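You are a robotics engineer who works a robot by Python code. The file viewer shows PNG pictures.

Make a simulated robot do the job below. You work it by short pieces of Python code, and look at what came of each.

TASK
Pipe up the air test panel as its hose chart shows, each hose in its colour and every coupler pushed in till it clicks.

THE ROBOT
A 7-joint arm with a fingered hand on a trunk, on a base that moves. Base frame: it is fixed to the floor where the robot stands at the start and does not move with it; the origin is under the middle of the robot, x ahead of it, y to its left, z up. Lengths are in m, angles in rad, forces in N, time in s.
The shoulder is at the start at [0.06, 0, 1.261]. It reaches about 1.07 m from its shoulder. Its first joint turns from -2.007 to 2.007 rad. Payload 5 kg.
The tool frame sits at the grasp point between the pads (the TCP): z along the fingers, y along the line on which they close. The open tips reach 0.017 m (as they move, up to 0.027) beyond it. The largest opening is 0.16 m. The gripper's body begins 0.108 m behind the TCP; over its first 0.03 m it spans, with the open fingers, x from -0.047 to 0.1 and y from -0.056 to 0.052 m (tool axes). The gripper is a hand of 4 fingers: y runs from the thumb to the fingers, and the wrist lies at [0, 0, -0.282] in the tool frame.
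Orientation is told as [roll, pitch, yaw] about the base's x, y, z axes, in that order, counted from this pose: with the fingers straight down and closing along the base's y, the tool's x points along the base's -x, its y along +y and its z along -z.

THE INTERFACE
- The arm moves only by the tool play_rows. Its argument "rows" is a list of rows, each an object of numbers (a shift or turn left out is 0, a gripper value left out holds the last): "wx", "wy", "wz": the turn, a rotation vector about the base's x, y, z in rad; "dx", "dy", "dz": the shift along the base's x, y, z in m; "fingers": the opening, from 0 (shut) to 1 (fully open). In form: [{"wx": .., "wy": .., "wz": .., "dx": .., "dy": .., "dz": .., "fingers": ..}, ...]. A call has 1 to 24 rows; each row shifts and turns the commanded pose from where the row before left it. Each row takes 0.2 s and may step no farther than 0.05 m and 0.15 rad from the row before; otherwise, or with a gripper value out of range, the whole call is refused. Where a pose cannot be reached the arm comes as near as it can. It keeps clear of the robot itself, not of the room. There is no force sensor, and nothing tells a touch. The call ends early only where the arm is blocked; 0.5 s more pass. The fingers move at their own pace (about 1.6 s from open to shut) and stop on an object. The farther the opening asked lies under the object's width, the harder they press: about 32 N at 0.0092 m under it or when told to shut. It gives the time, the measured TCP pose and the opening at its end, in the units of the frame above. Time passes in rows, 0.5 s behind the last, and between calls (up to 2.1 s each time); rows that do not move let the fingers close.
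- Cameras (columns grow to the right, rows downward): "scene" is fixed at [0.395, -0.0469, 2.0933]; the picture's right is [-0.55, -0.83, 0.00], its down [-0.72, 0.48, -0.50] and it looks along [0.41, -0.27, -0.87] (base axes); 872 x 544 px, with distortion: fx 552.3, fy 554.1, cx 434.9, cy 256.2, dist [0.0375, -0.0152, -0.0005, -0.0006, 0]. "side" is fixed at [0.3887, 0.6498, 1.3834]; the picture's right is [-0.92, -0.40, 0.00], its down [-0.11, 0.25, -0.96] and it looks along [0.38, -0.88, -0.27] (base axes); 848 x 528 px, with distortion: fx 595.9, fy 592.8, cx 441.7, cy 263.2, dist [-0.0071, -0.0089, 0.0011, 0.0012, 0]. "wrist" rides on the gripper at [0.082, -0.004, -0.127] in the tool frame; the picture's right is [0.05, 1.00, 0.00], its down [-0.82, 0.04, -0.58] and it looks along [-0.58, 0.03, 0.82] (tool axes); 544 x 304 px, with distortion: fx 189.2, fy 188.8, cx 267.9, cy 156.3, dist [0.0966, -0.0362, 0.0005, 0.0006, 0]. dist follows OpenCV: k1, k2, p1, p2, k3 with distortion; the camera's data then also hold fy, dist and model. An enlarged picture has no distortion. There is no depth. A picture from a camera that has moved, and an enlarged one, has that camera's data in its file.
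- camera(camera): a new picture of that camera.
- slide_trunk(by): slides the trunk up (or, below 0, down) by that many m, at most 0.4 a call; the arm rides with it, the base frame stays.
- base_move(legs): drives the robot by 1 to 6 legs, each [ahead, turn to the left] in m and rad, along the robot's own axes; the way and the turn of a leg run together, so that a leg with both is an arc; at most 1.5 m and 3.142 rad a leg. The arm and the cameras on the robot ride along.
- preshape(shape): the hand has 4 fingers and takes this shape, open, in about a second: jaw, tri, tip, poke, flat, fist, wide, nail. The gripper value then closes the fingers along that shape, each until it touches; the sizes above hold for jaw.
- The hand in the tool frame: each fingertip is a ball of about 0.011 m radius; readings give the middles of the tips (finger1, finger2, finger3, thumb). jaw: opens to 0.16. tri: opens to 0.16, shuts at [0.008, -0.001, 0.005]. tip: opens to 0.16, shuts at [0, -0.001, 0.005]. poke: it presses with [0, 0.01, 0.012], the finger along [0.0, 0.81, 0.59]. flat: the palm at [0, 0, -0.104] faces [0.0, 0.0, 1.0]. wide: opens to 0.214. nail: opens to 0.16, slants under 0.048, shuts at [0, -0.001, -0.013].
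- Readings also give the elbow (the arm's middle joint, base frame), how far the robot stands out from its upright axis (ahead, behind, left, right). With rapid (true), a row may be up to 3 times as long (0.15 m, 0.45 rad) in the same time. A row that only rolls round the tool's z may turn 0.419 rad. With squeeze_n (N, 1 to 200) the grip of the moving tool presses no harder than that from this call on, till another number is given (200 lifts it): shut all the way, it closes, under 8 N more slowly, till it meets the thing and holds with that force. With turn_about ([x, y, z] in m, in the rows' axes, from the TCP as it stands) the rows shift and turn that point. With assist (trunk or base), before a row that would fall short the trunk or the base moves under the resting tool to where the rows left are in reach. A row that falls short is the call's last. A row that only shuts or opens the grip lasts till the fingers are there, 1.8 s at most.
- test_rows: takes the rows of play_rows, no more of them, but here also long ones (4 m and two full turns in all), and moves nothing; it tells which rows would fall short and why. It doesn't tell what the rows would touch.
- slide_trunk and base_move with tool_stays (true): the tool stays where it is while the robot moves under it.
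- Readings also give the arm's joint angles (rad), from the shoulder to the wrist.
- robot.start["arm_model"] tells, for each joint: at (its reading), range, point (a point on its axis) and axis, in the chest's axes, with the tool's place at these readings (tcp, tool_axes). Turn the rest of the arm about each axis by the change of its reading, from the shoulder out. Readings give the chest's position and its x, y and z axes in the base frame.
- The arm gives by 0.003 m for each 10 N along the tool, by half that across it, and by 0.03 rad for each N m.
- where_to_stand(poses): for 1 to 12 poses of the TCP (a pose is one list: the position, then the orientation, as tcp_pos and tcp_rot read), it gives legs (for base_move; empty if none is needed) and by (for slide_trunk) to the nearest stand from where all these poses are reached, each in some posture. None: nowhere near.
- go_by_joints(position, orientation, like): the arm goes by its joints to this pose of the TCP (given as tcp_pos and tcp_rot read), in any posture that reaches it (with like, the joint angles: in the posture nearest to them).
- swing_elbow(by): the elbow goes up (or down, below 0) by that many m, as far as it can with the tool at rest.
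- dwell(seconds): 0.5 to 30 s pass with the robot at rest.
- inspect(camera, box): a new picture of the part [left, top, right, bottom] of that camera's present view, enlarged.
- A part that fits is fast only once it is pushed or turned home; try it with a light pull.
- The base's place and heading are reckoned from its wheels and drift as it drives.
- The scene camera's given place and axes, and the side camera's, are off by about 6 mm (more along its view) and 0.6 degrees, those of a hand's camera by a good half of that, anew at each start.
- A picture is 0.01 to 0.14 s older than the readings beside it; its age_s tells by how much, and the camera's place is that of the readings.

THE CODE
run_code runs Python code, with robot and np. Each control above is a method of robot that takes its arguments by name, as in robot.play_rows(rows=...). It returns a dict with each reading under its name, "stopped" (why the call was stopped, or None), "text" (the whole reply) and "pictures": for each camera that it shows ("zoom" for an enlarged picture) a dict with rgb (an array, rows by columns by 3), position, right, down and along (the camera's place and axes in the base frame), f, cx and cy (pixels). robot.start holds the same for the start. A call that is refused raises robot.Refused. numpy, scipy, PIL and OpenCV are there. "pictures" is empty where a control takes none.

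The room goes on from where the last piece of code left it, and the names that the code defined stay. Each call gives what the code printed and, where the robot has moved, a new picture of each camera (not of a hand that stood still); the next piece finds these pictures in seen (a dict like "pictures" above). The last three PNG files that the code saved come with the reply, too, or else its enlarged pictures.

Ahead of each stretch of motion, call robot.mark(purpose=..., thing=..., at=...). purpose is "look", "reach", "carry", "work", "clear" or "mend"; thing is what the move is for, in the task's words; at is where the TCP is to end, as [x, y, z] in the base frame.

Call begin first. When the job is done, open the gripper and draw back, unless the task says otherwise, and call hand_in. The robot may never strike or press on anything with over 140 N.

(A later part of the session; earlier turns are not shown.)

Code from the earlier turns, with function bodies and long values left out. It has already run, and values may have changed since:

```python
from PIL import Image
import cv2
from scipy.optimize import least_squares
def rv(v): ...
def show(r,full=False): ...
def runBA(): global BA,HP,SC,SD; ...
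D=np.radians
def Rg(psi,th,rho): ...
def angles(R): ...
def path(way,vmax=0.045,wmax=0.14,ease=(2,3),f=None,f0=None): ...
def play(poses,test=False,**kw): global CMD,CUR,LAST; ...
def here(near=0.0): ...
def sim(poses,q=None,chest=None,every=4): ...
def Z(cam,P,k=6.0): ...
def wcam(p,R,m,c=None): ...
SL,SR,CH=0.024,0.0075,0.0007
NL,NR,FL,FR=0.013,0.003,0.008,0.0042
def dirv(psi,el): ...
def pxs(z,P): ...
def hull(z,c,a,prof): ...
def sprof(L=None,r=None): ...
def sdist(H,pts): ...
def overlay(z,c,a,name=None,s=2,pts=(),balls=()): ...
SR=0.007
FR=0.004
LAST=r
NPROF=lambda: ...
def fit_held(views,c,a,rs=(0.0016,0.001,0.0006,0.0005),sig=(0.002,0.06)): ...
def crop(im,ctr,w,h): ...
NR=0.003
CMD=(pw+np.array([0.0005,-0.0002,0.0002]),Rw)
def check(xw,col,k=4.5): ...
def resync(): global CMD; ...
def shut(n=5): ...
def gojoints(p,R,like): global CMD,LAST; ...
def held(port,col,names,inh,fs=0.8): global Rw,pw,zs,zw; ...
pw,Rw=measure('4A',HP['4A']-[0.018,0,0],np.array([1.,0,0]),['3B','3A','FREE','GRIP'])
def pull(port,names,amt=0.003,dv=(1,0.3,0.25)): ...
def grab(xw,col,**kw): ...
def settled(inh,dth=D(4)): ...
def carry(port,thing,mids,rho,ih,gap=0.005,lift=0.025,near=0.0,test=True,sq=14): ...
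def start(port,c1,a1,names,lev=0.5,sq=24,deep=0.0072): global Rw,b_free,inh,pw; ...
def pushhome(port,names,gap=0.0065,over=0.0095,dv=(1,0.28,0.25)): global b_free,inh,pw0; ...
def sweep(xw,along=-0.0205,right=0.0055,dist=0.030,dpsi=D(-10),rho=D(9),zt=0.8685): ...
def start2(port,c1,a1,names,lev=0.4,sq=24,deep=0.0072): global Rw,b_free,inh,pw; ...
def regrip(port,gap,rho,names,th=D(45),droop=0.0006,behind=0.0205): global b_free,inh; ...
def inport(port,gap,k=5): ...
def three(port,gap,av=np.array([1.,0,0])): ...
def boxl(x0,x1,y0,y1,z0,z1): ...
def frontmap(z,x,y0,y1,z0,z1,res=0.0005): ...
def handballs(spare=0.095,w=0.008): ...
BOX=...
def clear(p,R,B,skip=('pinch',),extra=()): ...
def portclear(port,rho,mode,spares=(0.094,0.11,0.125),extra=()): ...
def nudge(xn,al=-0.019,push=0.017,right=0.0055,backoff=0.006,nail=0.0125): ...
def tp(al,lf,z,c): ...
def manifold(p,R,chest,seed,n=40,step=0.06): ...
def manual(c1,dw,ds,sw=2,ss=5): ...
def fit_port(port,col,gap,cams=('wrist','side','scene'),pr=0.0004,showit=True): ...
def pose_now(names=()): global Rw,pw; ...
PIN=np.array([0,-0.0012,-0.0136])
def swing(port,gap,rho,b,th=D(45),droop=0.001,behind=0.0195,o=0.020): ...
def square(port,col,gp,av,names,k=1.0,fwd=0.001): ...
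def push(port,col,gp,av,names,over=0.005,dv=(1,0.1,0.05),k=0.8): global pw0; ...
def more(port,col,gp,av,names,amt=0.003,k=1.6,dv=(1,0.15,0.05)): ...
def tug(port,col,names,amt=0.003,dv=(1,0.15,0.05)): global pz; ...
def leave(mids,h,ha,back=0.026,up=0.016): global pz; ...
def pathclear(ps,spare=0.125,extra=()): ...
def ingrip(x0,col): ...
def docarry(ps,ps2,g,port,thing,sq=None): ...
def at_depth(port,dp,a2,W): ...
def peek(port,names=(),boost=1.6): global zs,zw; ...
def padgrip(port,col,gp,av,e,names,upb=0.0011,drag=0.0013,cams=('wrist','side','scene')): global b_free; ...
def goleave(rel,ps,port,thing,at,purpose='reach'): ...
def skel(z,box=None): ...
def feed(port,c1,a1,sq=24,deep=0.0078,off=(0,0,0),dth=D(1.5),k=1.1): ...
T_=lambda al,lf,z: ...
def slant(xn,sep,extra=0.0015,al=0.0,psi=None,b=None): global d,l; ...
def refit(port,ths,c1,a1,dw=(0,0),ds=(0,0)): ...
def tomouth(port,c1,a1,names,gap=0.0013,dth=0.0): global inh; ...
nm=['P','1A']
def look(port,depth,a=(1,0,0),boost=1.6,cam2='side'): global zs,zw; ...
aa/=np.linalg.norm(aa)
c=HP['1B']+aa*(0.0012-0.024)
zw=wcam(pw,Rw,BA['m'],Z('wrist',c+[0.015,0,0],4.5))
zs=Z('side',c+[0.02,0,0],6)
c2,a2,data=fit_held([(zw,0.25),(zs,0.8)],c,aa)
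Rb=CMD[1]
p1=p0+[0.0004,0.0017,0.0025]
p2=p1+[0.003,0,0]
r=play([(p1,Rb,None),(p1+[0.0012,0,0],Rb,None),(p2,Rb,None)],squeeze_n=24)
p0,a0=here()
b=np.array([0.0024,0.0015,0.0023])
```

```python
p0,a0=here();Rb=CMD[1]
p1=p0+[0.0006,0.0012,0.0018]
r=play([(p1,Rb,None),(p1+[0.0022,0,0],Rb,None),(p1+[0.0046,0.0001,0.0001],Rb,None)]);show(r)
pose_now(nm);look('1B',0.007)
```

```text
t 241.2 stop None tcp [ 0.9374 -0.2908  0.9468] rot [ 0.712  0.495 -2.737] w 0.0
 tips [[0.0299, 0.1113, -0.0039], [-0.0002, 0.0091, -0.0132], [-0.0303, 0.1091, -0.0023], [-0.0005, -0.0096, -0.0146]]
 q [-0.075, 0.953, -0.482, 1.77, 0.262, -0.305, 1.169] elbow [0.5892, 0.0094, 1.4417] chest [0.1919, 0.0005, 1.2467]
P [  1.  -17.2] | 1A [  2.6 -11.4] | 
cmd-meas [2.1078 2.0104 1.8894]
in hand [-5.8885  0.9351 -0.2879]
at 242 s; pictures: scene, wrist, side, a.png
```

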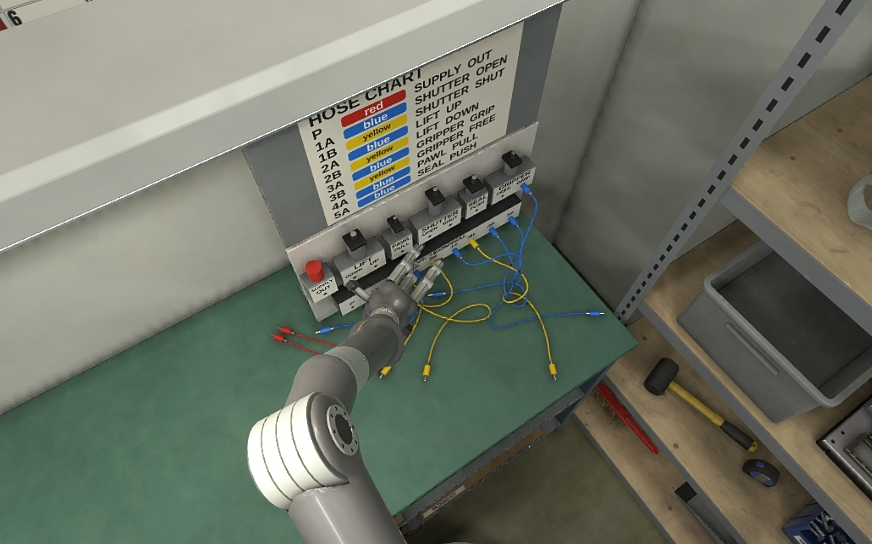

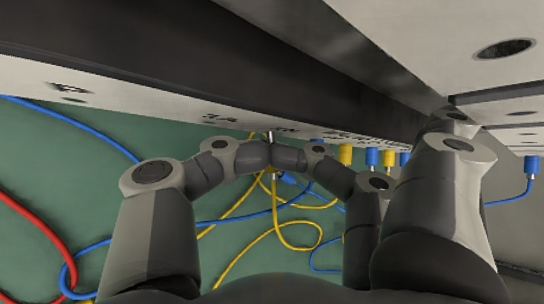

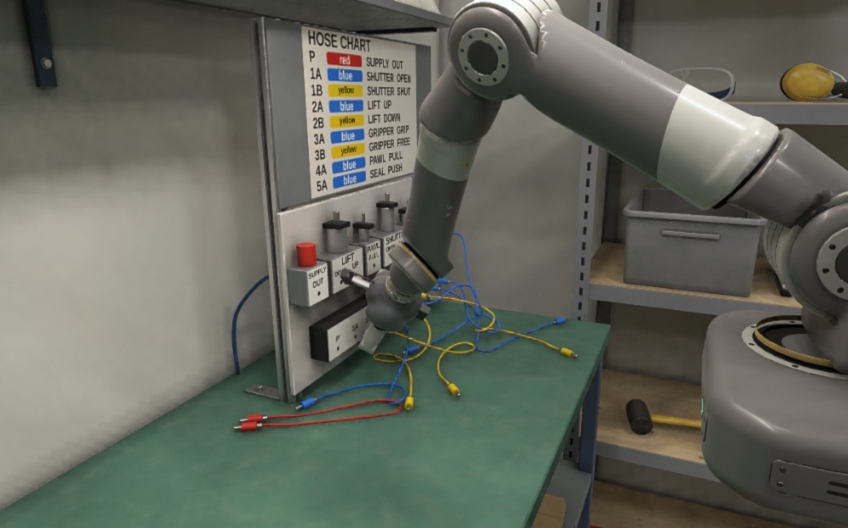

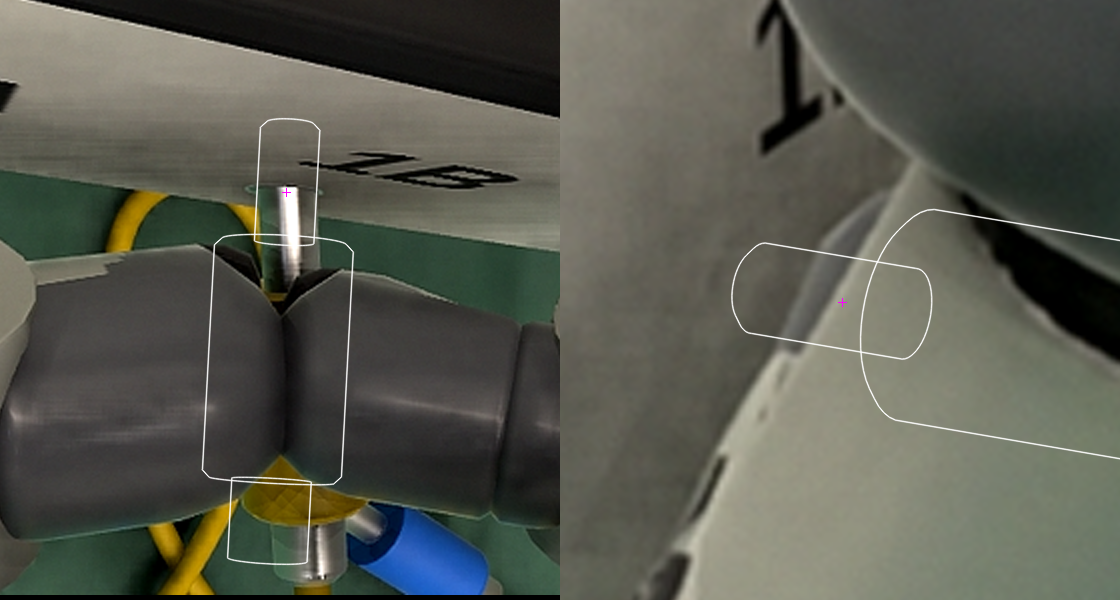

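```python
c=HP['1B']-[0.02,0,0]
zw=wcam(pw,Rw,BA['m'],Z('wrist',c,3.5));zs=Z('side',c,6);zc=Z('scene',c,6)
ims=[]
for z,s in((zw,2),(zs,2),(zc,2)):
    im=np.clip((z['rgb'].astype(float)-10)*1.5,0,255).astype(np.uint8);im=cv2.resize(im,None,fx=s,fy=s,interpolation=cv2.INTER_CUBIC)
    ims.append(crop(im,pxs(z,c)[0]*s,600,600))
Image.fromarray(np.hstack(ims)).save('a.png')
print(NR,SR,NPROF(),PIN)
```

```text
0.003 0.007 [(0.011, 0.003), (0.0234, 0.003), (0.024, 0.0024000000000000002)] [ 0.     -0.0012 -0.0136]
at 242 s; pictures: a.png
```

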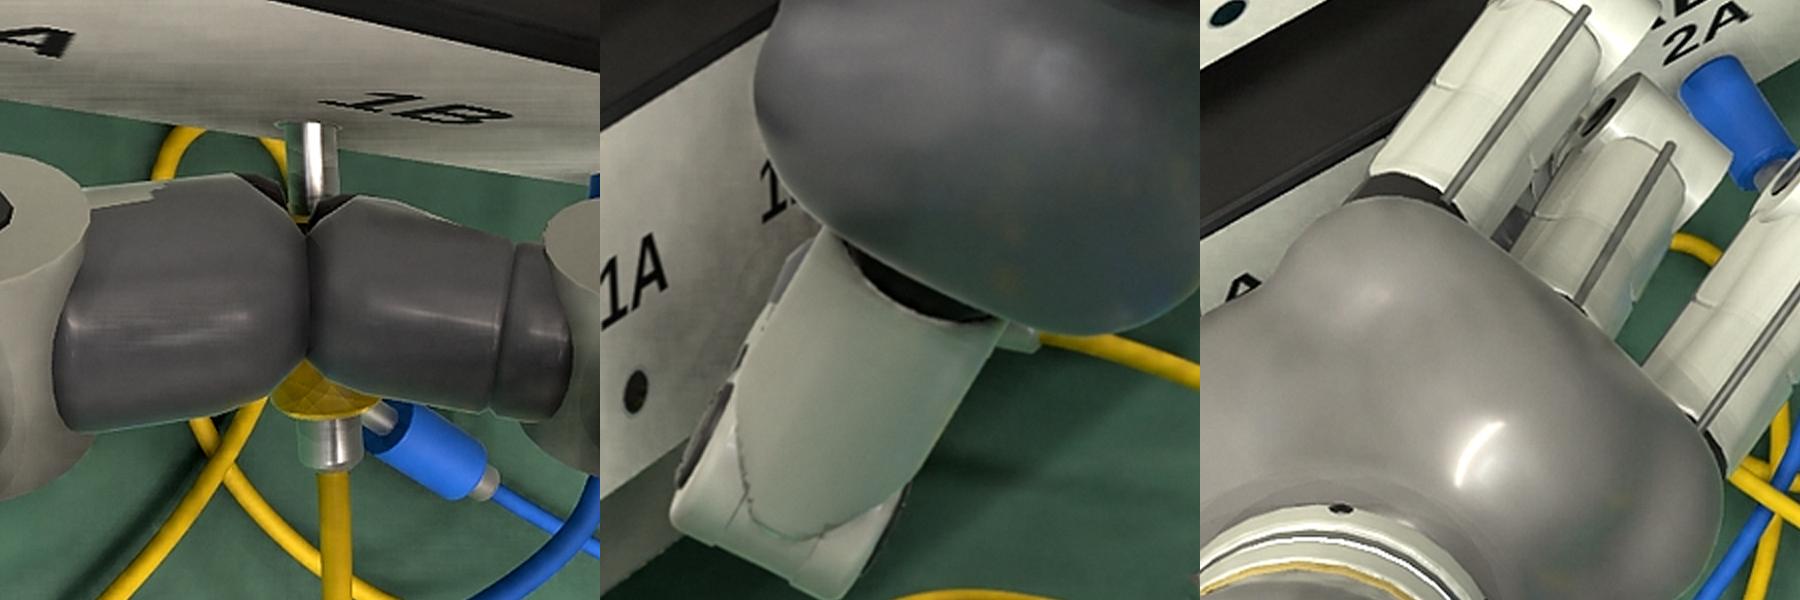

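```python
print(FR,FL)
o_w=pxs(zw,c)[0]*2-300;o_s=pxs(zs,c)[0]*2-300
sl=(np.array([[330,418],[274,399],[382,400],[300,413],[360,413],[303,215]])+o_w+0.5)/2-0.5
fe=(np.array([[329,472],[297,440],[360,440],[301,464],[358,464]])+o_w+0.5)/2-0.5
ni=(np.array([[285,130],[336,130],[288,200],[339,190]])+o_w+0.5)/2-0.5
def geo(x):
    a=dirv(x[1],x[2]);tip=HP['1B']+[0,x[3],x[4]]+a*x[0];return tip-a*0.024,a
def f(x):
    cc,a=geo(x)
    return np.r_[sdist(hull(zw,cc,a,sprof()),sl),sdist(hull(zw,cc,a,[(-SL/2+0.002,FR),(-SL/2-FL,FR)]),fe),sdist(hull(zw,cc,a,[(0,NR)]+NPROF()),ni),x[3:]/0.0003]
s=least_squares(f,[0.002,0.1,0.15,0,0],x_scale=[.001,.05,.05,.001,.001]);x=s.x
print(x[0]*1000,np.degrees(x[1:3]),x[3:]*1000,s.fun.round(1))
cc,a=geo(x);print('in hand',Rw.T@(cc-pw)*1000,Rw.T@a)
ims=[]
for z in(zw,zs):
    z=dict(z);z['rgb']=np.clip((z['rgb'].astype(float)-10)*1.5,0,255).astype(np.uint8)
    ims.append(crop(overlay(z,cc,a,None,2,pts=[HP['1B'],cc-a*0.03,cc-a*0.04]),pxs(z,c)[0]*2,600,600))
Image.fromarray(np.hstack(ims)).save('a.png')
```

```text
0.004 0.008
0.21628650171730374 [21.1346 15.7895] [-0.1783 -0.2184] [-3.  -1.   0.6 -4.1 -1.7 -4.9  0.9  0.9 -0.7  1.4  1.2 -0.  -0.   0.5 -0.2 -0.6 -0.7]
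in hand [-15.4872   3.9476   5.5008] [ 0.9758 -0.1169  0.1851]
at 242 s; pictures: a.png
```

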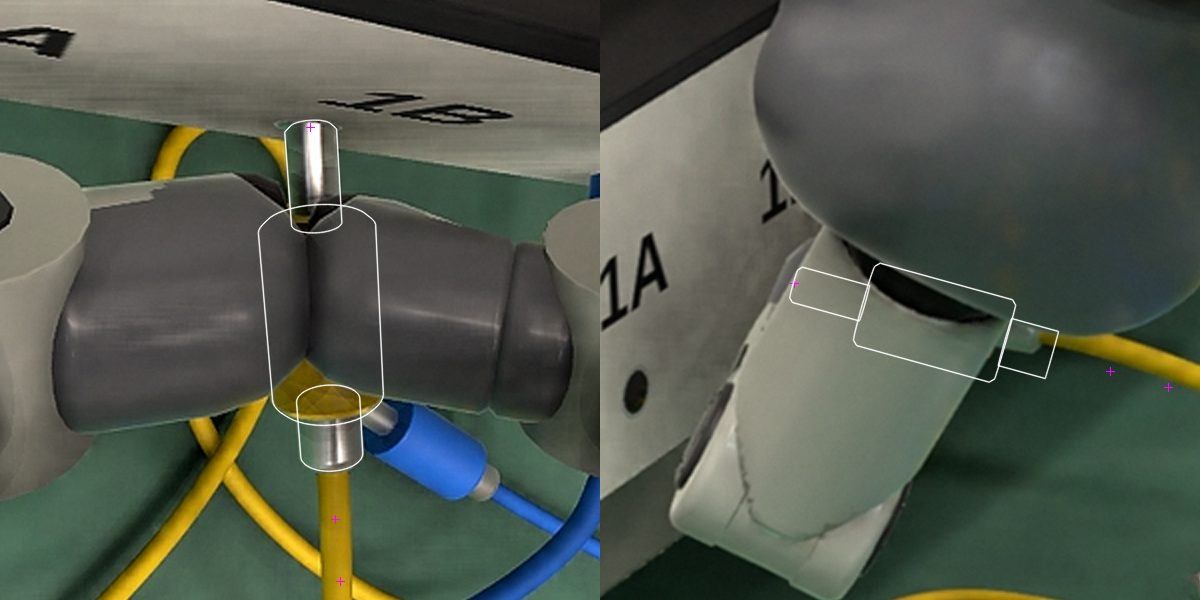

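```python
fs_=(np.array([[402,347],[418,351],[434,355],[441,343]])+o_s+0.5)/2-0.5
def f2(x):
    cc,a=geo(x)
    return np.r_[f(x),1.0*sdist(hull(zs,cc,a,[(-SL/2+0.002,FR),(-SL/2-FL,FR)]),fs_)]
s=least_squares(f2,[0.002,0.15,0.1,0,0],x_scale=[.001,.05,.05,.001,.001]);x=s.x
print(x[0]*1000,np.degrees(x[1:3]),x[3:]*1000,s.fun.round(1))
cc,a=geo(x);print('in hand',Rw.T@(cc-pw)*1000,Rw.T@a)
ims=[]
for z in(zw,zs):
    z=dict(z);z['rgb']=np.clip((z['rgb'].astype(float)-10)*1.5,0,255).astype(np.uint8)
    ims.append(crop(overlay(z,cc,a,None,2,pts=[HP['1B'],cc-a*0.03,cc-a*0.04]),pxs(z,c)[0]*2,600,600))
Image.fromarray(np.hstack(ims)).save('a.png')
T=np.array(LAST['fingertips']);print((pw+T@Rw.T-HP['1B'])*1000)
```

```text
2.3888907518827933 [15.4261  8.6295] [-0.2311 -0.2637] [-0.9 -1.7 -0.2 -2.8 -0.7 -7.7 -1.7  0.7 -1.8 -0.4 -2.1 -0.5 -0.1  0.5 -0.4 -0.8 -0.9 -1.  -0.6 -0.2 -0.1]
in hand [-12.5029   3.7229   2.6599] [ 0.9339 -0.1174  0.3376]
[[ 11.253  -76.4029  82.696 ]
 [-19.8565   1.1974  16.0047]
 [-36.6103 -96.0739  51.8156]
 [-21.1528  17.0519   6.0701]]
at 242 s; pictures: a.png
```

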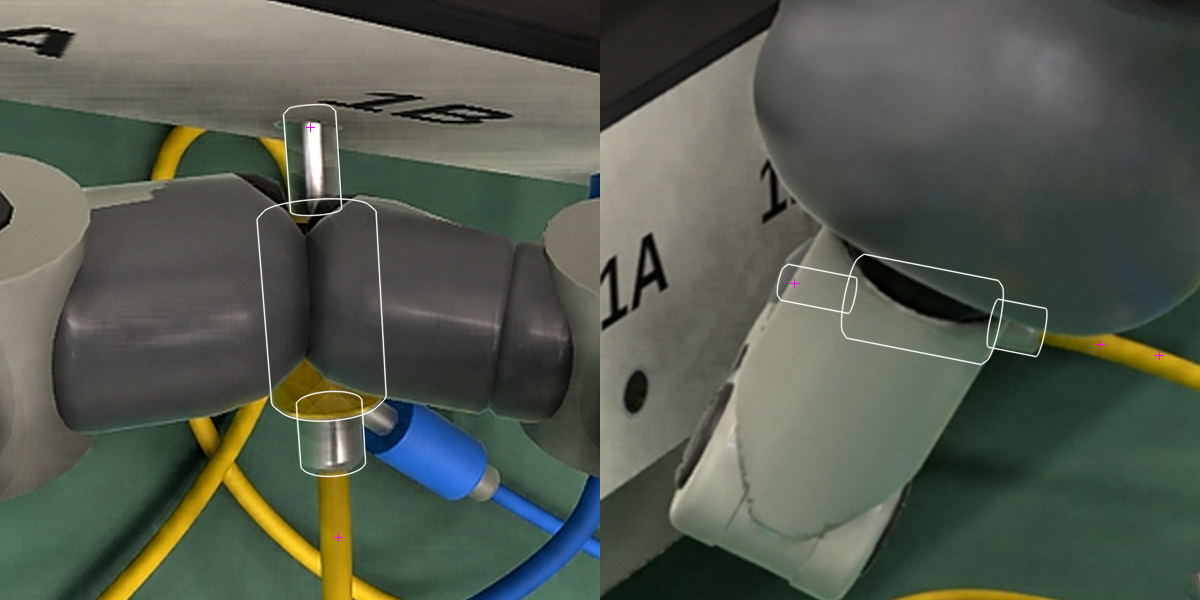

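```python
p0,a0=here();Rb=CMD[1];b=CMD[0]-pw
p1=p0+Rb@np.array([-0.001,0.0005,-0.0035])
print(p1-p0,clear(p1-b,Rb,handballs(0.11)),clear(p1-b,Rb,handballs(0.097)))
robot.mark(purpose='mend',thing='yellow coupler hanging in port 1B',at=p1.tolist())
r=play([(p1,Rb,None),(p1,Rb,None),(p1,Rb,0.028/0.16)]);show(r)
pose_now(nm)
c=HP['1B']-[0.02,0,0]
zw=wcam(pw,Rw,BA['m'],Z('wrist',c,3.5));zs=Z('side',c,6)
ims=[]
for z,s in((zw,2),(zs,2)):
    im=np.clip((z['rgb'].astype(float)-10)*1.5,0,255).astype(np.uint8);im=cv2.resize(im,None,fx=s,fy=s,interpolation=cv2.INTER_CUBIC)
    ims.append(crop(im,pxs(z,c)[0]*s,600,600))
Image.fromarray(np.hstack(ims)).save('a.png')
```

```text
[-0.0029  0.0009  0.0021] (np.float64(-0.0010699285286090345), 'f1', 'pawl') (np.float64(0.0049149515005696785), 'f1', 'pawl')
t 243.7 stop None tcp [ 0.9347 -0.2896  0.9457] rot [ 0.7    0.495 -2.744] w 0.0276
 tips [[0.0291, 0.1204, -0.0119], [0.0001, 0.0245, -0.0113], [-0.0294, 0.1239, -0.0147], [0.0002, -0.0266, -0.0143]]
 q [-0.063, 0.942, -0.468, 1.78, 0.253, -0.307, 1.171] elbow [0.5865, 0.0047, 1.4454] chest [0.1928, 0.0002, 1.2443]
P [ 3.8 -9.8] | 1A [ 7.1 -4.8] | 
cmd-meas [1.7253 1.2639 5.976 ]
at 244 s; pictures: scene, wrist, side, a.png
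```

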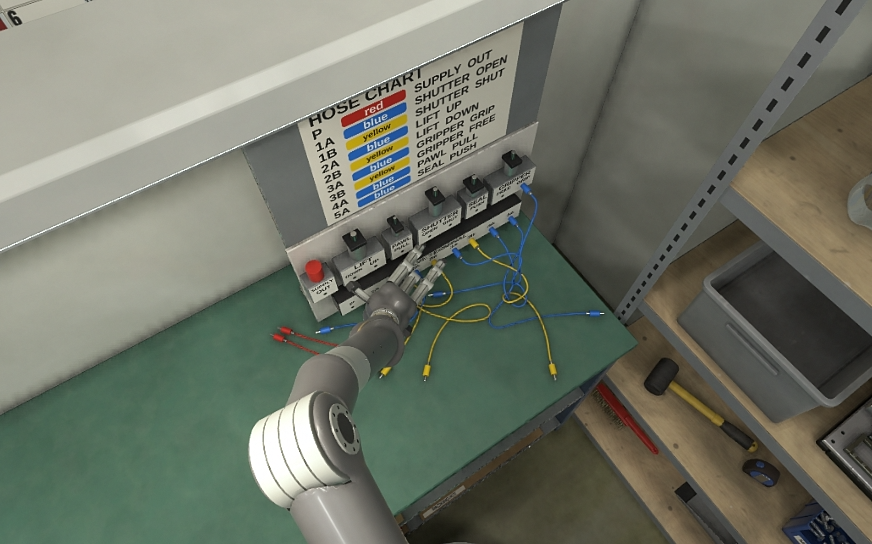

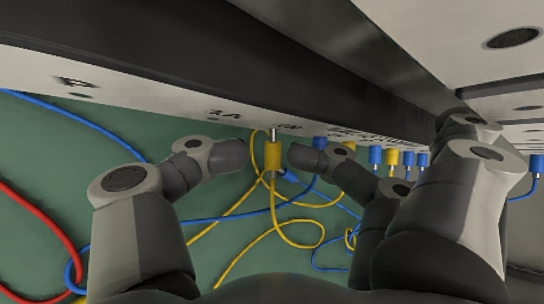

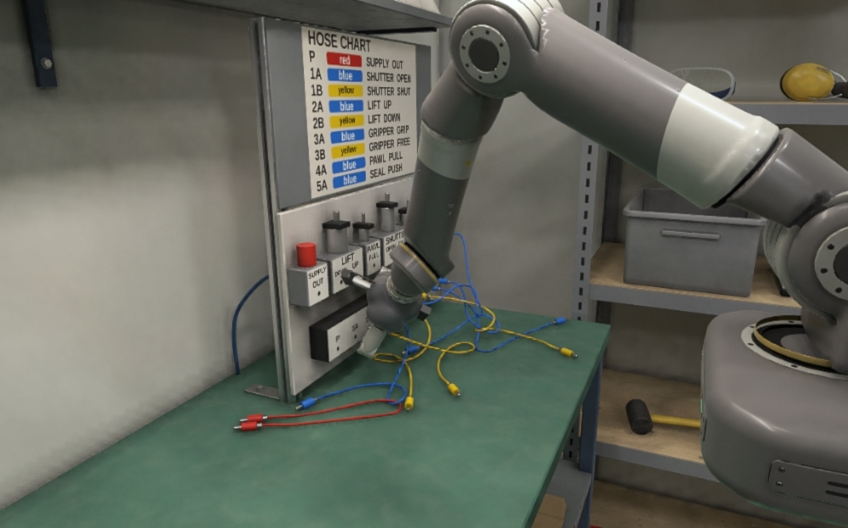

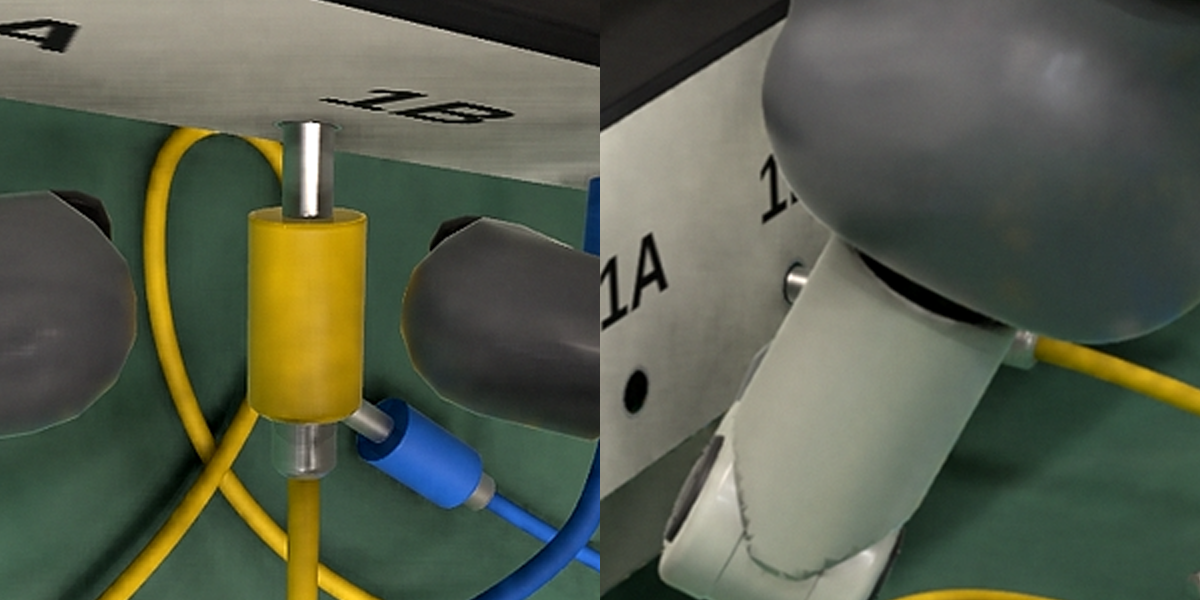

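```python
o_w=pxs(zw,c)[0]*2-300;o_s=pxs(zs,c)[0]*2-300
sl=(np.array([[305,424],[249,395],[362,395],[275,418],[335,419],[249,300],[364,300],[249,225],[365,225],[275,210],[340,210]])+o_w+0.5)/2-0.5
fe=(np.array([[304,480],[273,445],[337,445],[277,470],[333,470]])+o_w+0.5)/2-0.5
ni=(np.array([[282,135],[334,135],[282,200],[333,200]])+o_w+0.5)/2-0.5
fs_=(np.array([[403,363],[415,366],[428,369],[436,350]])+o_s+0.5)/2-0.5
s=least_squares(f2,[0.002,0.15,0.1,0,0],x_scale=[.001,.05,.05,.001,.001]);x=s.x
print(x[0]*1000,np.degrees(x[1:3]),x[3:]*1000,s.fun.round(1))
cc,a=geo(x);print('in hand',Rw.T@(cc-pw)*1000,Rw.T@a)
ims=[]
for z in(zw,zs):
    z=dict(z);z['rgb']=np.clip((z['rgb'].astype(float)-10)*1.5,0,255).astype(np.uint8)
    ims.append(crop(overlay(z,cc,a,None,2,pts=[HP['1B'],cc-a*0.03,cc-a*0.04]),pxs(z,c)[0]*2,600,600))
Image.fromarray(np.hstack(ims)).save('a.png')
T=np.array(LAST['fingertips']);print((pw+T@Rw.T-HP['1B'])*1000)
print(clear(pw,Rw,handballs(0.12)))
for rho in(33,35,37):
  for th in(40,45):
    Rr=Rg(0,D(th),D(rho));g=cc-a*0.006-Rr@PIN
    print(rho,th,g,[clear(g+dx,Rr,handballs(sp),extra=('2A','2B')) for dx,sp in((0,0.12),(np.array([0.01,0.004,0.006]),0.097))])
```

```text
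2.1404027510489163 [11.6113 10.6166] [ 0.0692 -0.2435] [ 0.  -0.6 -0.9 -1.2 -1.1 -0.7 -0.9 -0.8 -1.1 -3.2 -3.  -0.4 -0.2 -0.5 -1.8 -2.1 -0.  -0.1 -0.1 -0.2  0.2 -0.8 -0.4 -0.4 -0.6 -1.7]
in hand [-10.259    4.4516   3.0284] [ 0.9362 -0.0453  0.3486]
[[   3.7564  -79.5756   90.2158]
 [ -20.7347  -10.739    21.6602]
 [ -45.3082 -101.0999   66.3056]
 [ -23.1018   32.7405   -5.2499]]
(np.float64(-0.0017112902944436976), 'f1', 'pawl')
33 40 [ 0.9298 -0.3056  0.9307] [(np.float64(0.01435806015152607), 'f1', 'shut'), (np.float64(0.0008538644891694525), 'f1', 'term')]
33 45 [ 0.9307 -0.3052  0.9314] [(np.float64(0.014859476449397639), 'f1', 'shut'), (np.float64(0.0032733910397254474), 'f1', 'term')]
35 40 [ 0.9298 -0.3059  0.931 ] [(np.float64(0.012046172381882792), 'f1', 'shut'), (np.float64(0.003561502182635944), 'f1', 'term')]
35 45 [ 0.9307 -0.3054  0.9316] [(np.float64(0.012697562541987574), 'f1', 'shut'), (np.float64(0.0059247186777072625), 'f1', 'term')]
37 40 [ 0.9298 -0.3062  0.9312] [(np.float64(0.00988689435648748), 'f1', 'shut'), (np.float64(0.006193663900312717), 'f1', 'term')]
37 45 [ 0.9307 -0.3057  0.9319] [(np.float64(0.01070266878179167), 'f1', 'shut'), (np.float64(0.008497691124625827), 'f1', 'term')]
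at 244 s; pictures: a.png
```

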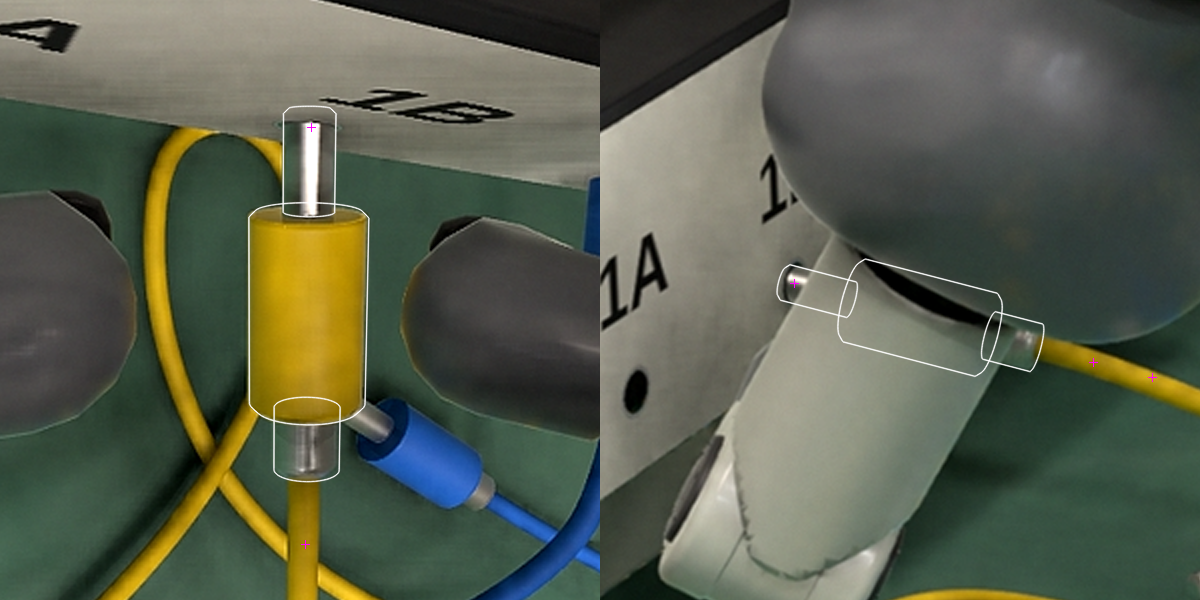

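```python
b=np.array([0.002,0.0013,0.0022]);u=np.cross(Rw[:,1],[1,0,0])
aa=np.array([0,D(45),D(37)]);Rr=Rg(*aa);g=cc-a*0.006-Rr@PIN+b+0.0008*u
p0,a0=here()
mid=(p0+[-0.002,-0.0062,-0.0035],a0+[0,D(2),D(0.3)])
ps=path([(p0,a0),mid,(g,aa)],vmax=0.007,wmax=0.08,ease=(1,1),f=0.026/0.16)
for P,Q,f in ps:
    pp=P-b;cl=Q.T@(cc-pp);print(np.round(cl*1000,1),clear(pp,Q,handballs(0.122),extra=('2A','2B')))
robot.mark(purpose='mend',thing='yellow coupler hanging in port 1B',at=g.tolist())
r=play(ps);show(r)
pose_now(nm)
zw=wcam(pw,Rw,BA['m'],Z('wrist',c,3.5));zs=Z('side',c,6)
def both(cc,a,zw,zs,port):
    ims=[]
    for z in(zw,zs):
        z=dict(z);z['rgb']=np.clip((z['rgb'].astype(float)-10)*1.5,0,255).astype(np.uint8)
        ims.append(crop(overlay(z,cc,a,None,2,pts=[HP[port],cc-a*0.03,cc-a*0.04]),pxs(z,HP[port]-[0.02,0,0])[0]*2,600,600))
    Image.fromarray(np.hstack(ims)).save('a.png')
both(cc,a,zw,zs,'1B')
T=np.array(LAST['fingertips']);e=pw+Rw@((T[1]+T[3])/2)-cc;print('along',e@a*1000,'y',e@Rw[:,1]*1000,'up',e@np.cross(Rw[:,1],a)*1000)
```

```text
[-9.7  0.7  4.3] (np.float64(-0.0036141209133025622), 'f1', 'shut')
[-5.7 -1.2  0.5] (np.float64(-0.0016683659811353307), 'f1', 'shut')
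[-1.8 -2.  -3.9] (np.float64(0.0022494591851756392), 'f1', 'shut')
[ 2.4 -1.9 -8.1] (np.float64(0.006782333627628312), 'nail1', 'shut')
[  4.6  -1.5 -10.1] (np.float64(0.00897837059585628), 'nail1', 'shut')
t 245.2 stop None tcp [ 0.9315 -0.3058  0.9347] rot [ 0.812  0.6   -2.608] w 0.0266
 tips [[0.0293, 0.1279, -0.0166], [-0.0007, 0.0219, -0.0119], [-0.0294, 0.1239, -0.0147], [0.0002, -0.0263, -0.0148]]
 q [0.056, 0.981, -0.379, 1.829, 0.236, -0.639, 1.269] elbow [0.5913, -0.036, 1.4306] chest [0.1913, 0.0002, 1.2457]
P [  2.  -10.4] | 1A [ 5.7 -4.2] | 
cmd-meas [1.3161 1.9496 1.0217]
along -5.026899220945936 y 0.562512414760392 up 0.8148328698772446
at 245 s; pictures: scene, wrist, side, a.png
```

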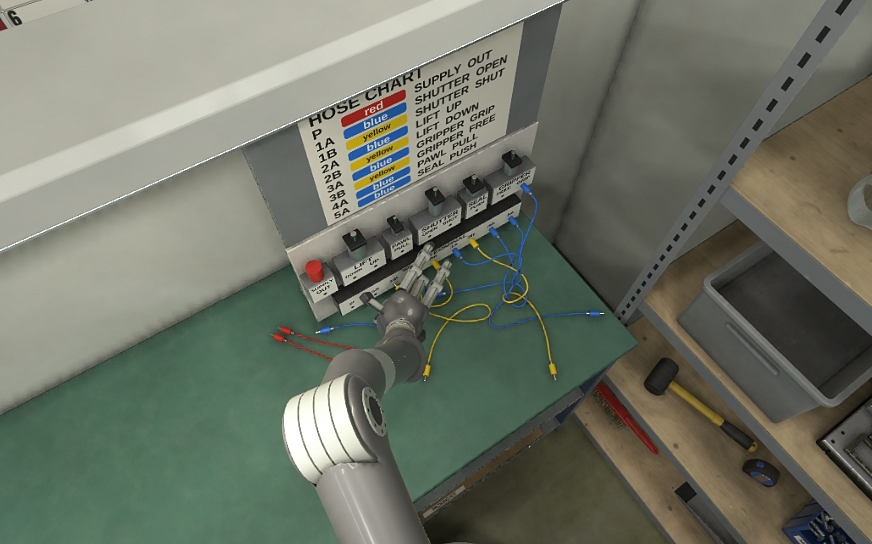

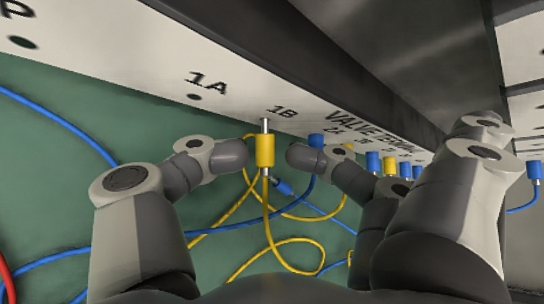

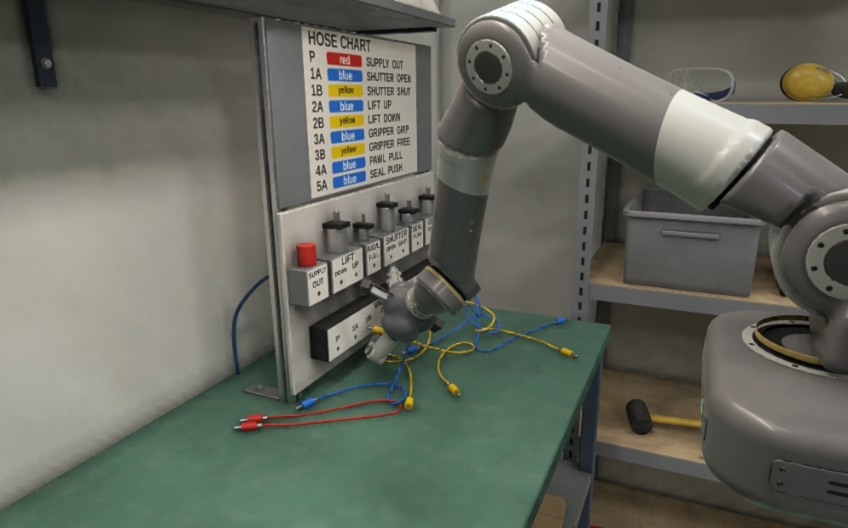

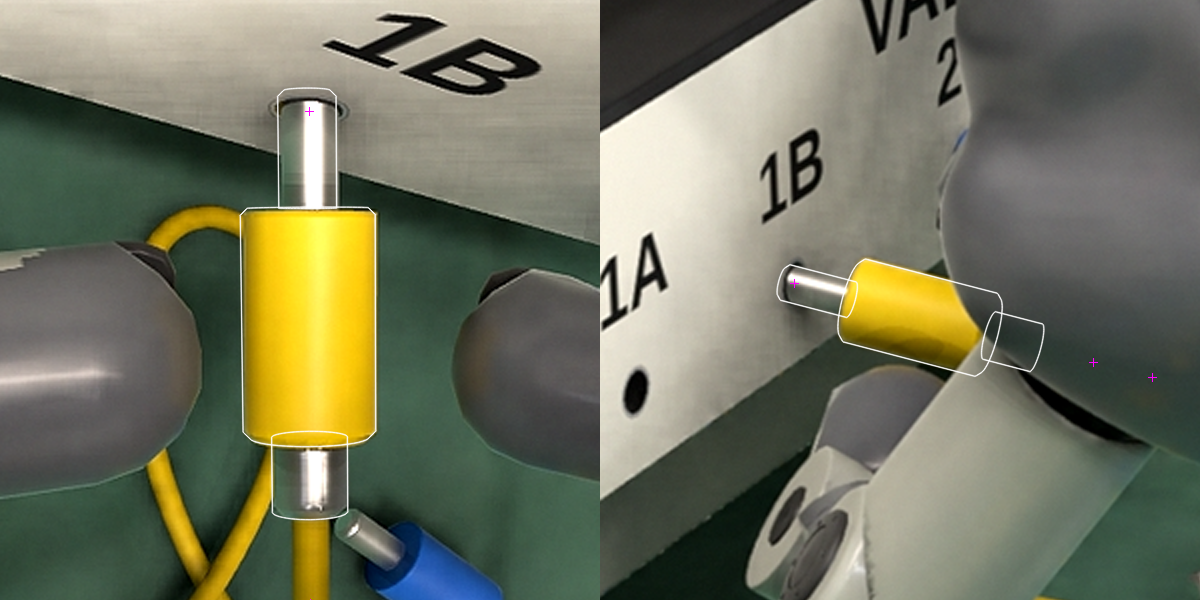

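```python
b=CMD[0]-pw;u=np.cross(Rw[:,1],a)
Wd=Rw@CMD[1].T   # measured vs commanded
aa=np.array([0,D(57),D(37)]);R1=Rg(*aa)
pin0=CMD[0]+CMD[1]@PIN-0.0008*Rw[:,1]-0.0010*a+0.0003*u
g1=pin0-R1@PIN
ps=path([here(),(g1,aa)],vmax=0.007,wmax=0.11,ease=(0,1),f=0.020/0.16)
piv=HP['1B']+[0.001,0,0]+b
w=np.cross(a,[1,0,0]);w=w/np.linalg.norm(w)*np.arccos(a[0])
ps2=[]
for fr in(0.25,0.6,0.9,1.0):
    W=rv(w*fr);ps2.append((piv+W@(g1-piv)+[0.0005*fr,0,0],W@R1,None))
print(np.degrees(angles(ps2[-1][1])))
for P,Q,f in ps: print(clear(P-b,Q,handballs(0.128),extra=('2A','2B')))
for P,Q,f in ps2+[(ps2[-1][0]+[0.011,0,0],ps2[-1][1],None)]: print(clear(P-b,Q,handballs(0.097),extra=('2A','2B')),clear(P-b,Q,handballs(0.112),extra=('2A','2B')))
sim(ps+ps2)
```

```text
[-3.3963 43.6052 37.3179]
(np.float64(0.004155101653368335), 'f1', 'shut')
(np.float64(0.0053340276396991616), 'f1', 'shut')
(np.float64(0.006103989101737392), 'f1', 'shut')
(np.float64(0.009087419716476851), 'f1', 'term') (np.float64(0.013446239240267553), 'nail1', 'shut')
(np.float64(0.009029849095386054), 'f1', 'term') (np.float64(0.012874629847743955), 'f1', 'shut')
(np.float64(0.009018320585860372), 'f1', 'term') (np.float64(0.011659722449749119), 'f1', 'shut')
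(np.float64(0.009022258725360876), 'f1', 'term') (np.float64(0.011257274168292914), 'f1', 'shut')
(np.float64(0.009022258725360876), 'f1', 'term') (np.float64(0.005901762723040835), 'f1', 'pawl')
0 [ 0.11  0.99 -0.33  1.85  0.2  -0.79  1.33] 0.0 elbow [ 0.59 -0.05  1.43] wrist [ 0.72 -0.19  1.08]
4 [ 0.07  0.98 -0.35  1.86  0.28 -0.75  1.29] 0.0 elbow [ 0.59 -0.04  1.43] wrist [ 0.72 -0.18  1.09]
6 [-0.02  0.98 -0.42  1.83  0.38 -0.57  1.19] 0.0 elbow [ 0.59 -0.01  1.43] wrist [ 0.74 -0.16  1.1 ]
at 245 s; pictures: none, as the robot has not moved
```

```python
Rf=Rg(0,D(44),D(37));R1=rv(w).T@Rf;aa=angles(R1);print(np.degrees(aa))
g1=pin0-R1@PIN
ps=path([here(),(g1,aa)],vmax=0.007,wmax=0.11,ease=(0,1),f=0.020/0.16)
ps2=[]
for fr in(0.25,0.6,0.9,1.0):
    W=rv(w*fr);ps2.append((piv+W@(g1-piv)+[0.0006*fr,0,0],W@R1,None))
cl=[clear(P-b,Q,handballs(0.128),extra=('2A','2B')) for P,Q,f in ps];print(cl)
assert min(c_[0] for c_ in cl)>0
r=play(ps);show(r)
pose_now(nm)
T=np.array(LAST['fingertips']);e=pw+Rw@((T[1]+T[3])/2)-cc;print('along',e@a*1000,'y',e@Rw[:,1]*1000,'up',e@np.cross(Rw[:,1],a)*1000)
zw=wcam(pw,Rw,BA['m'],Z('wrist',c,3.5));zs=Z('side',c,6);both(cc,a,zw,zs,'1B')
```

```text
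[ 3.3963 57.3948 37.3179]
[(np.float64(0.002764798073566289), 'f1', 'shut'), (np.float64(0.002258655198553063), 'f1', 'shut'), (np.float64(0.0021097474327839566), 'f1', 'shut')]
t 246.3 stop None tcp [ 0.9325 -0.3031  0.9342] rot [ 0.952  0.737 -2.327] w 0.0195
 tips [[0.0308, 0.1216, -0.0123], [0.0001, 0.019, -0.0121], [-0.0309, 0.1209, -0.012], [0.0003, -0.0238, -0.0145]]
 q [0.251, 1.021, -0.264, 1.866, 0.063, -1.04, 1.424] elbow [0.5858, -0.0956, 1.4129] chest [0.1914, 0.0006, 1.2456]
P [ 13. -10.] | 1A [12.3 -5.5] | 
cmd-meas [2.0661 1.6574 2.4992]
along -6.5811588272997055 y -1.8387663923563762 up 0.5750117073842307
at 246 s; pictures: scene, wrist, side, a.png
```

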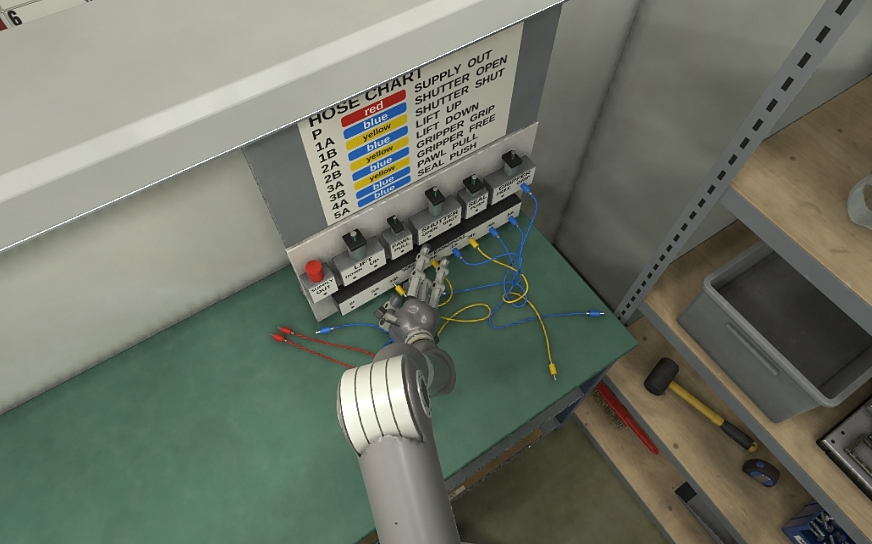

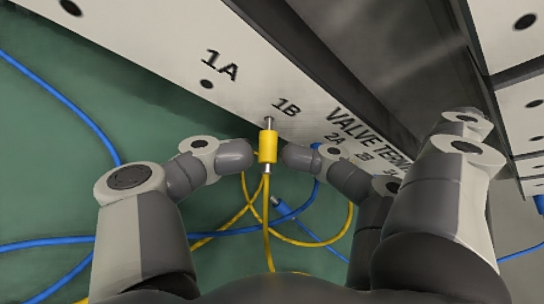

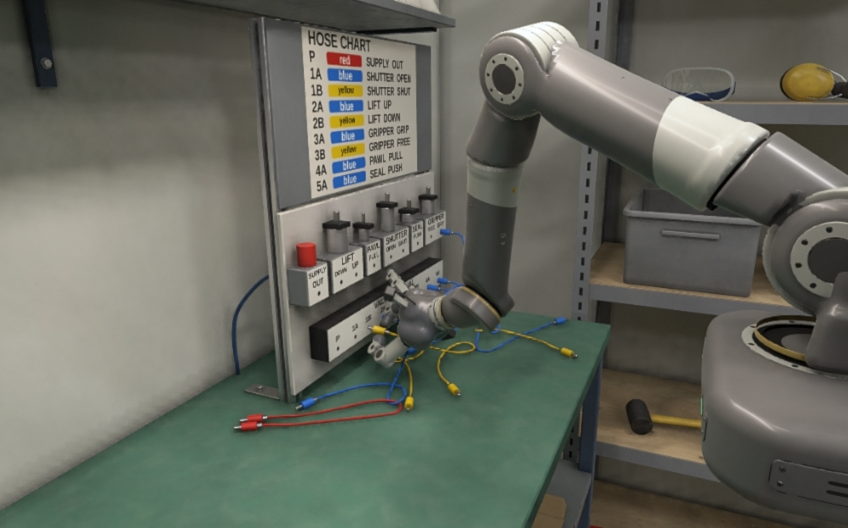

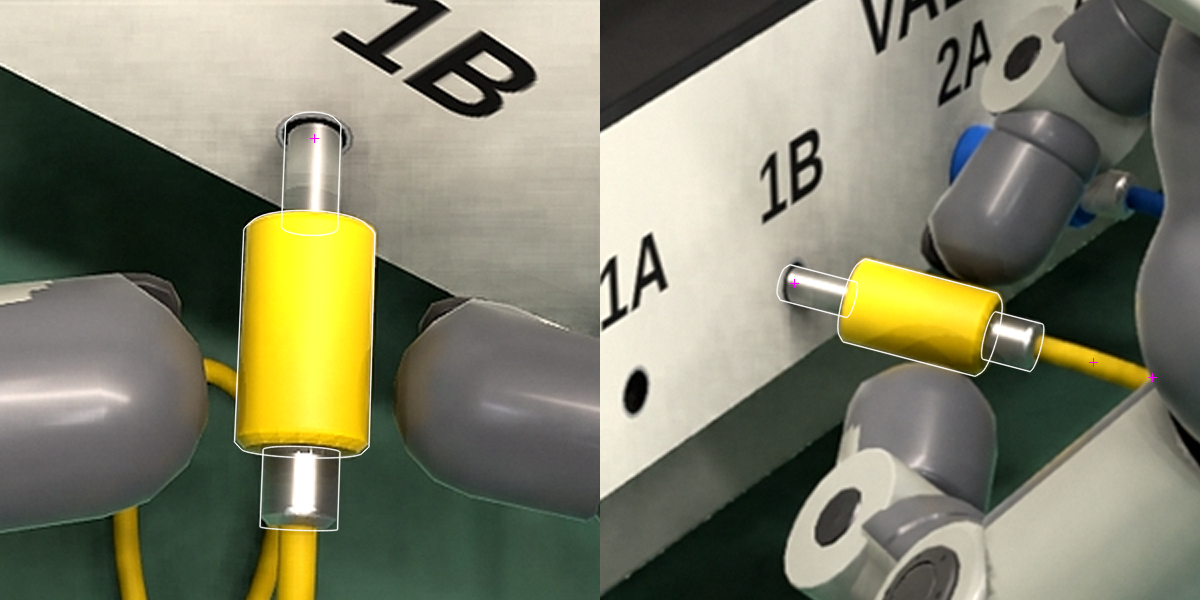

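```python
b_free=CMD[0]-pw;b=b_free.copy();piv=HP['1B']+[0.001,0,0]+b
g1=CMD[0].copy();R1=CMD[1]
ps2=[]
for fr in(0.25,0.6,0.9,1.0):
    W=rv(w*fr);ps2.append((piv+W@(g1-piv)+[0.0008*fr,0,0],W@R1,None))
robot.mark(purpose='work',thing='yellow hose coupler into port 1B',at=(ps2[-1][0]+[0.01,0,0]).tolist())
r=play([(g1,R1,0.0)]+ps2,squeeze_n=200);show(r)
pose_now(nm);look('1B',0.003)
T=np.array(LAST['fingertips']);print('pinch-hole',(pw+Rw@((T[1]+T[3])/2)-HP['1B'])*1000)
```

```text
t 248.4 stop None tcp [ 0.9291 -0.3001  0.9377] rot [ 0.804  0.587 -2.613] w 0.0089
 tips [[0.0297, 0.105, 0.0001], [0.0004, 0.0141, -0.0131], [-0.0304, 0.1, 0.0031], [0.0005, -0.0162, -0.0157]]
 q [0.047, 0.962, -0.374, 1.845, 0.255, -0.621, 1.236] elbow [0.5873, -0.0281, 1.4358] chest [0.1914, 0.0003, 1.2456]
P [ 2.4 -7.7] | 1A [ 2.8 -4.5] | 
cmd-meas [2.7073 2.3765 2.6004]
in hand [ 5.3189 -0.831  -8.112 ]
pinch-hole [-28.8715   0.8339   0.7988]
at 248 s; pictures: scene, wrist, side, a.png
```

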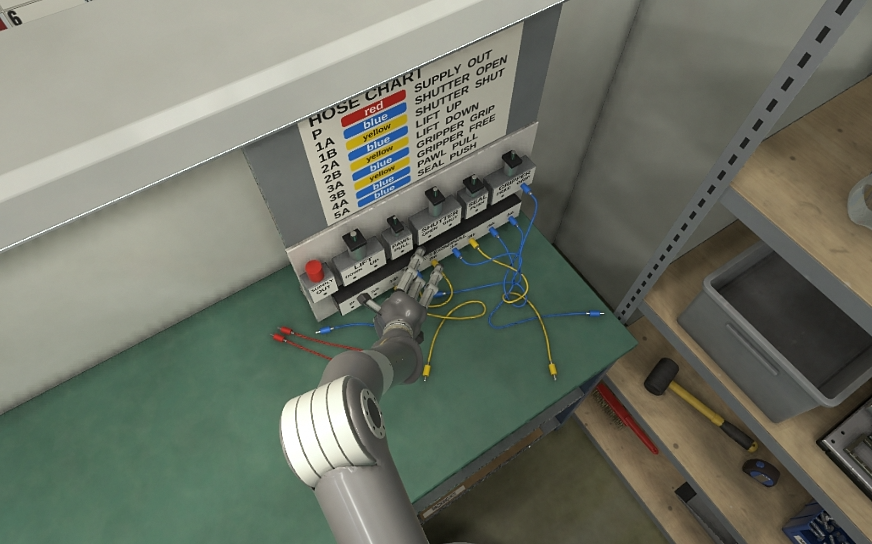

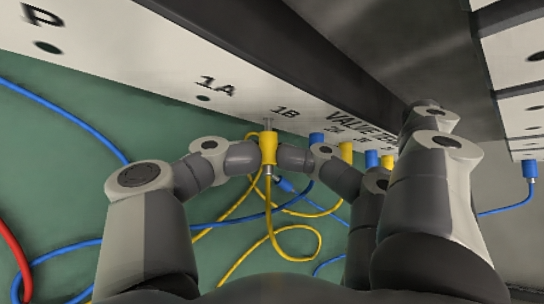

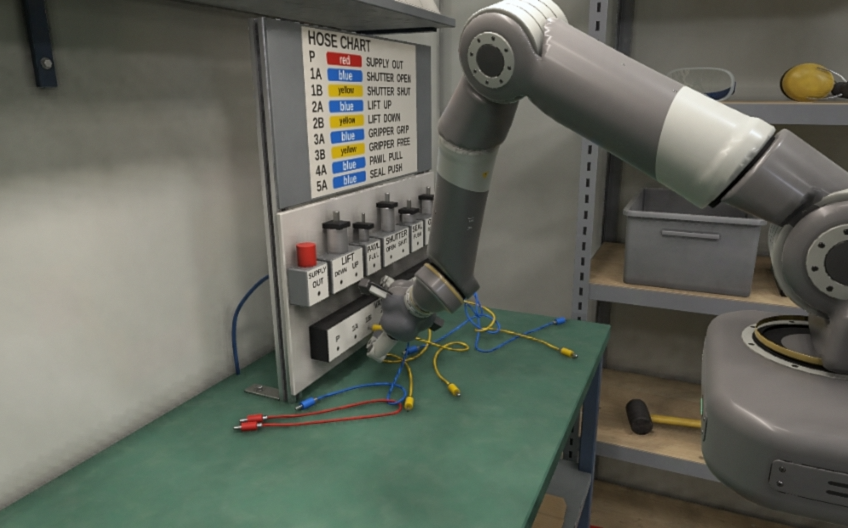

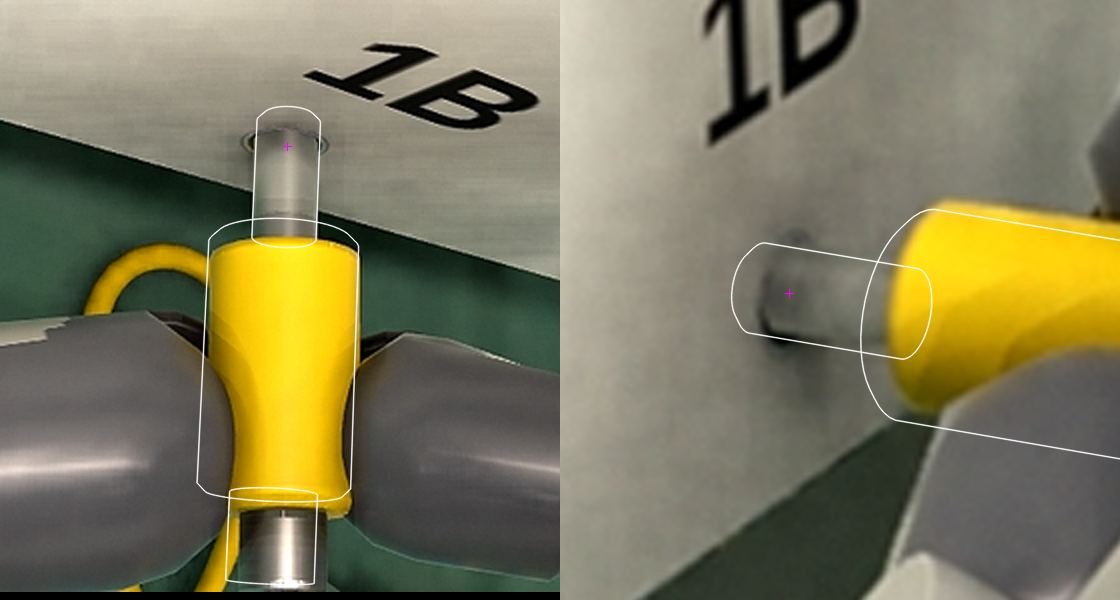

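```python
def fitnow(port,depth,a=(1,0,0),fs=0.8,cams=('side',),sig=(0.002,0.06),off=(0,0,0)):
    global zw,zs
    a=np.array(a,float);a/=np.linalg.norm(a);c=HP[port]+a*(depth-0.024)+np.array(off)
    zw=wcam(pw,Rw,BA['m'],Z('wrist',c+[0.008,0,0],4.0));zs=Z(cams[0],c+[0.02,0,0],6)
    c2,a2,data=fit_held([(zw,0.25),(zs,fs)],c,a,sig=sig)
    print('tip-hole',(c2+a2*0.024-HP[port])*1000,'yaw,pitch',np.degrees([np.arctan2(a2[1],a2[0]),np.arcsin(a2[2])]),'in hand',Rw.T@(c2-pw)*1000)
    ims=[]
    for z,s in ((zw,2),(zs,5)):
        z=dict(z);z['rgb']=np.clip((z['rgb'].astype(float)-15)*1.5,0,255).astype(np.uint8)
        im=overlay(z,c2,a2,None,s,pts=[HP[port]])
        ims.append(crop(im,pxs(z,c2+a2*(0.006 if s==2 else 0.012))[0]*s,560,600))
    Image.fromarray(np.hstack(ims)).save('a.png');return c2,a2
c2,a2=fitnow('1B',0.0014,(1,0.0,-0.04))
gp,av,e=fit_port('1B','Y',0.0106,showit=False)
```

```text
tip-hole [0.8439 0.736  0.6212] yaw,pitch [ 0.412  -2.0583] in hand [  4.838   -0.4004 -10.6967]
gap 13.2 yaw -5.5 pitch -9.8 | pinch-axis up -4.9 y -1.0 | pinch-hole [-28.8715   0.8339   0.7988] nuis [-0.567  -0.3936 -0.2191  1.3039  0.7105 -0.5222] [205, 62, 34]
at 248 s; pictures: a.png
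```

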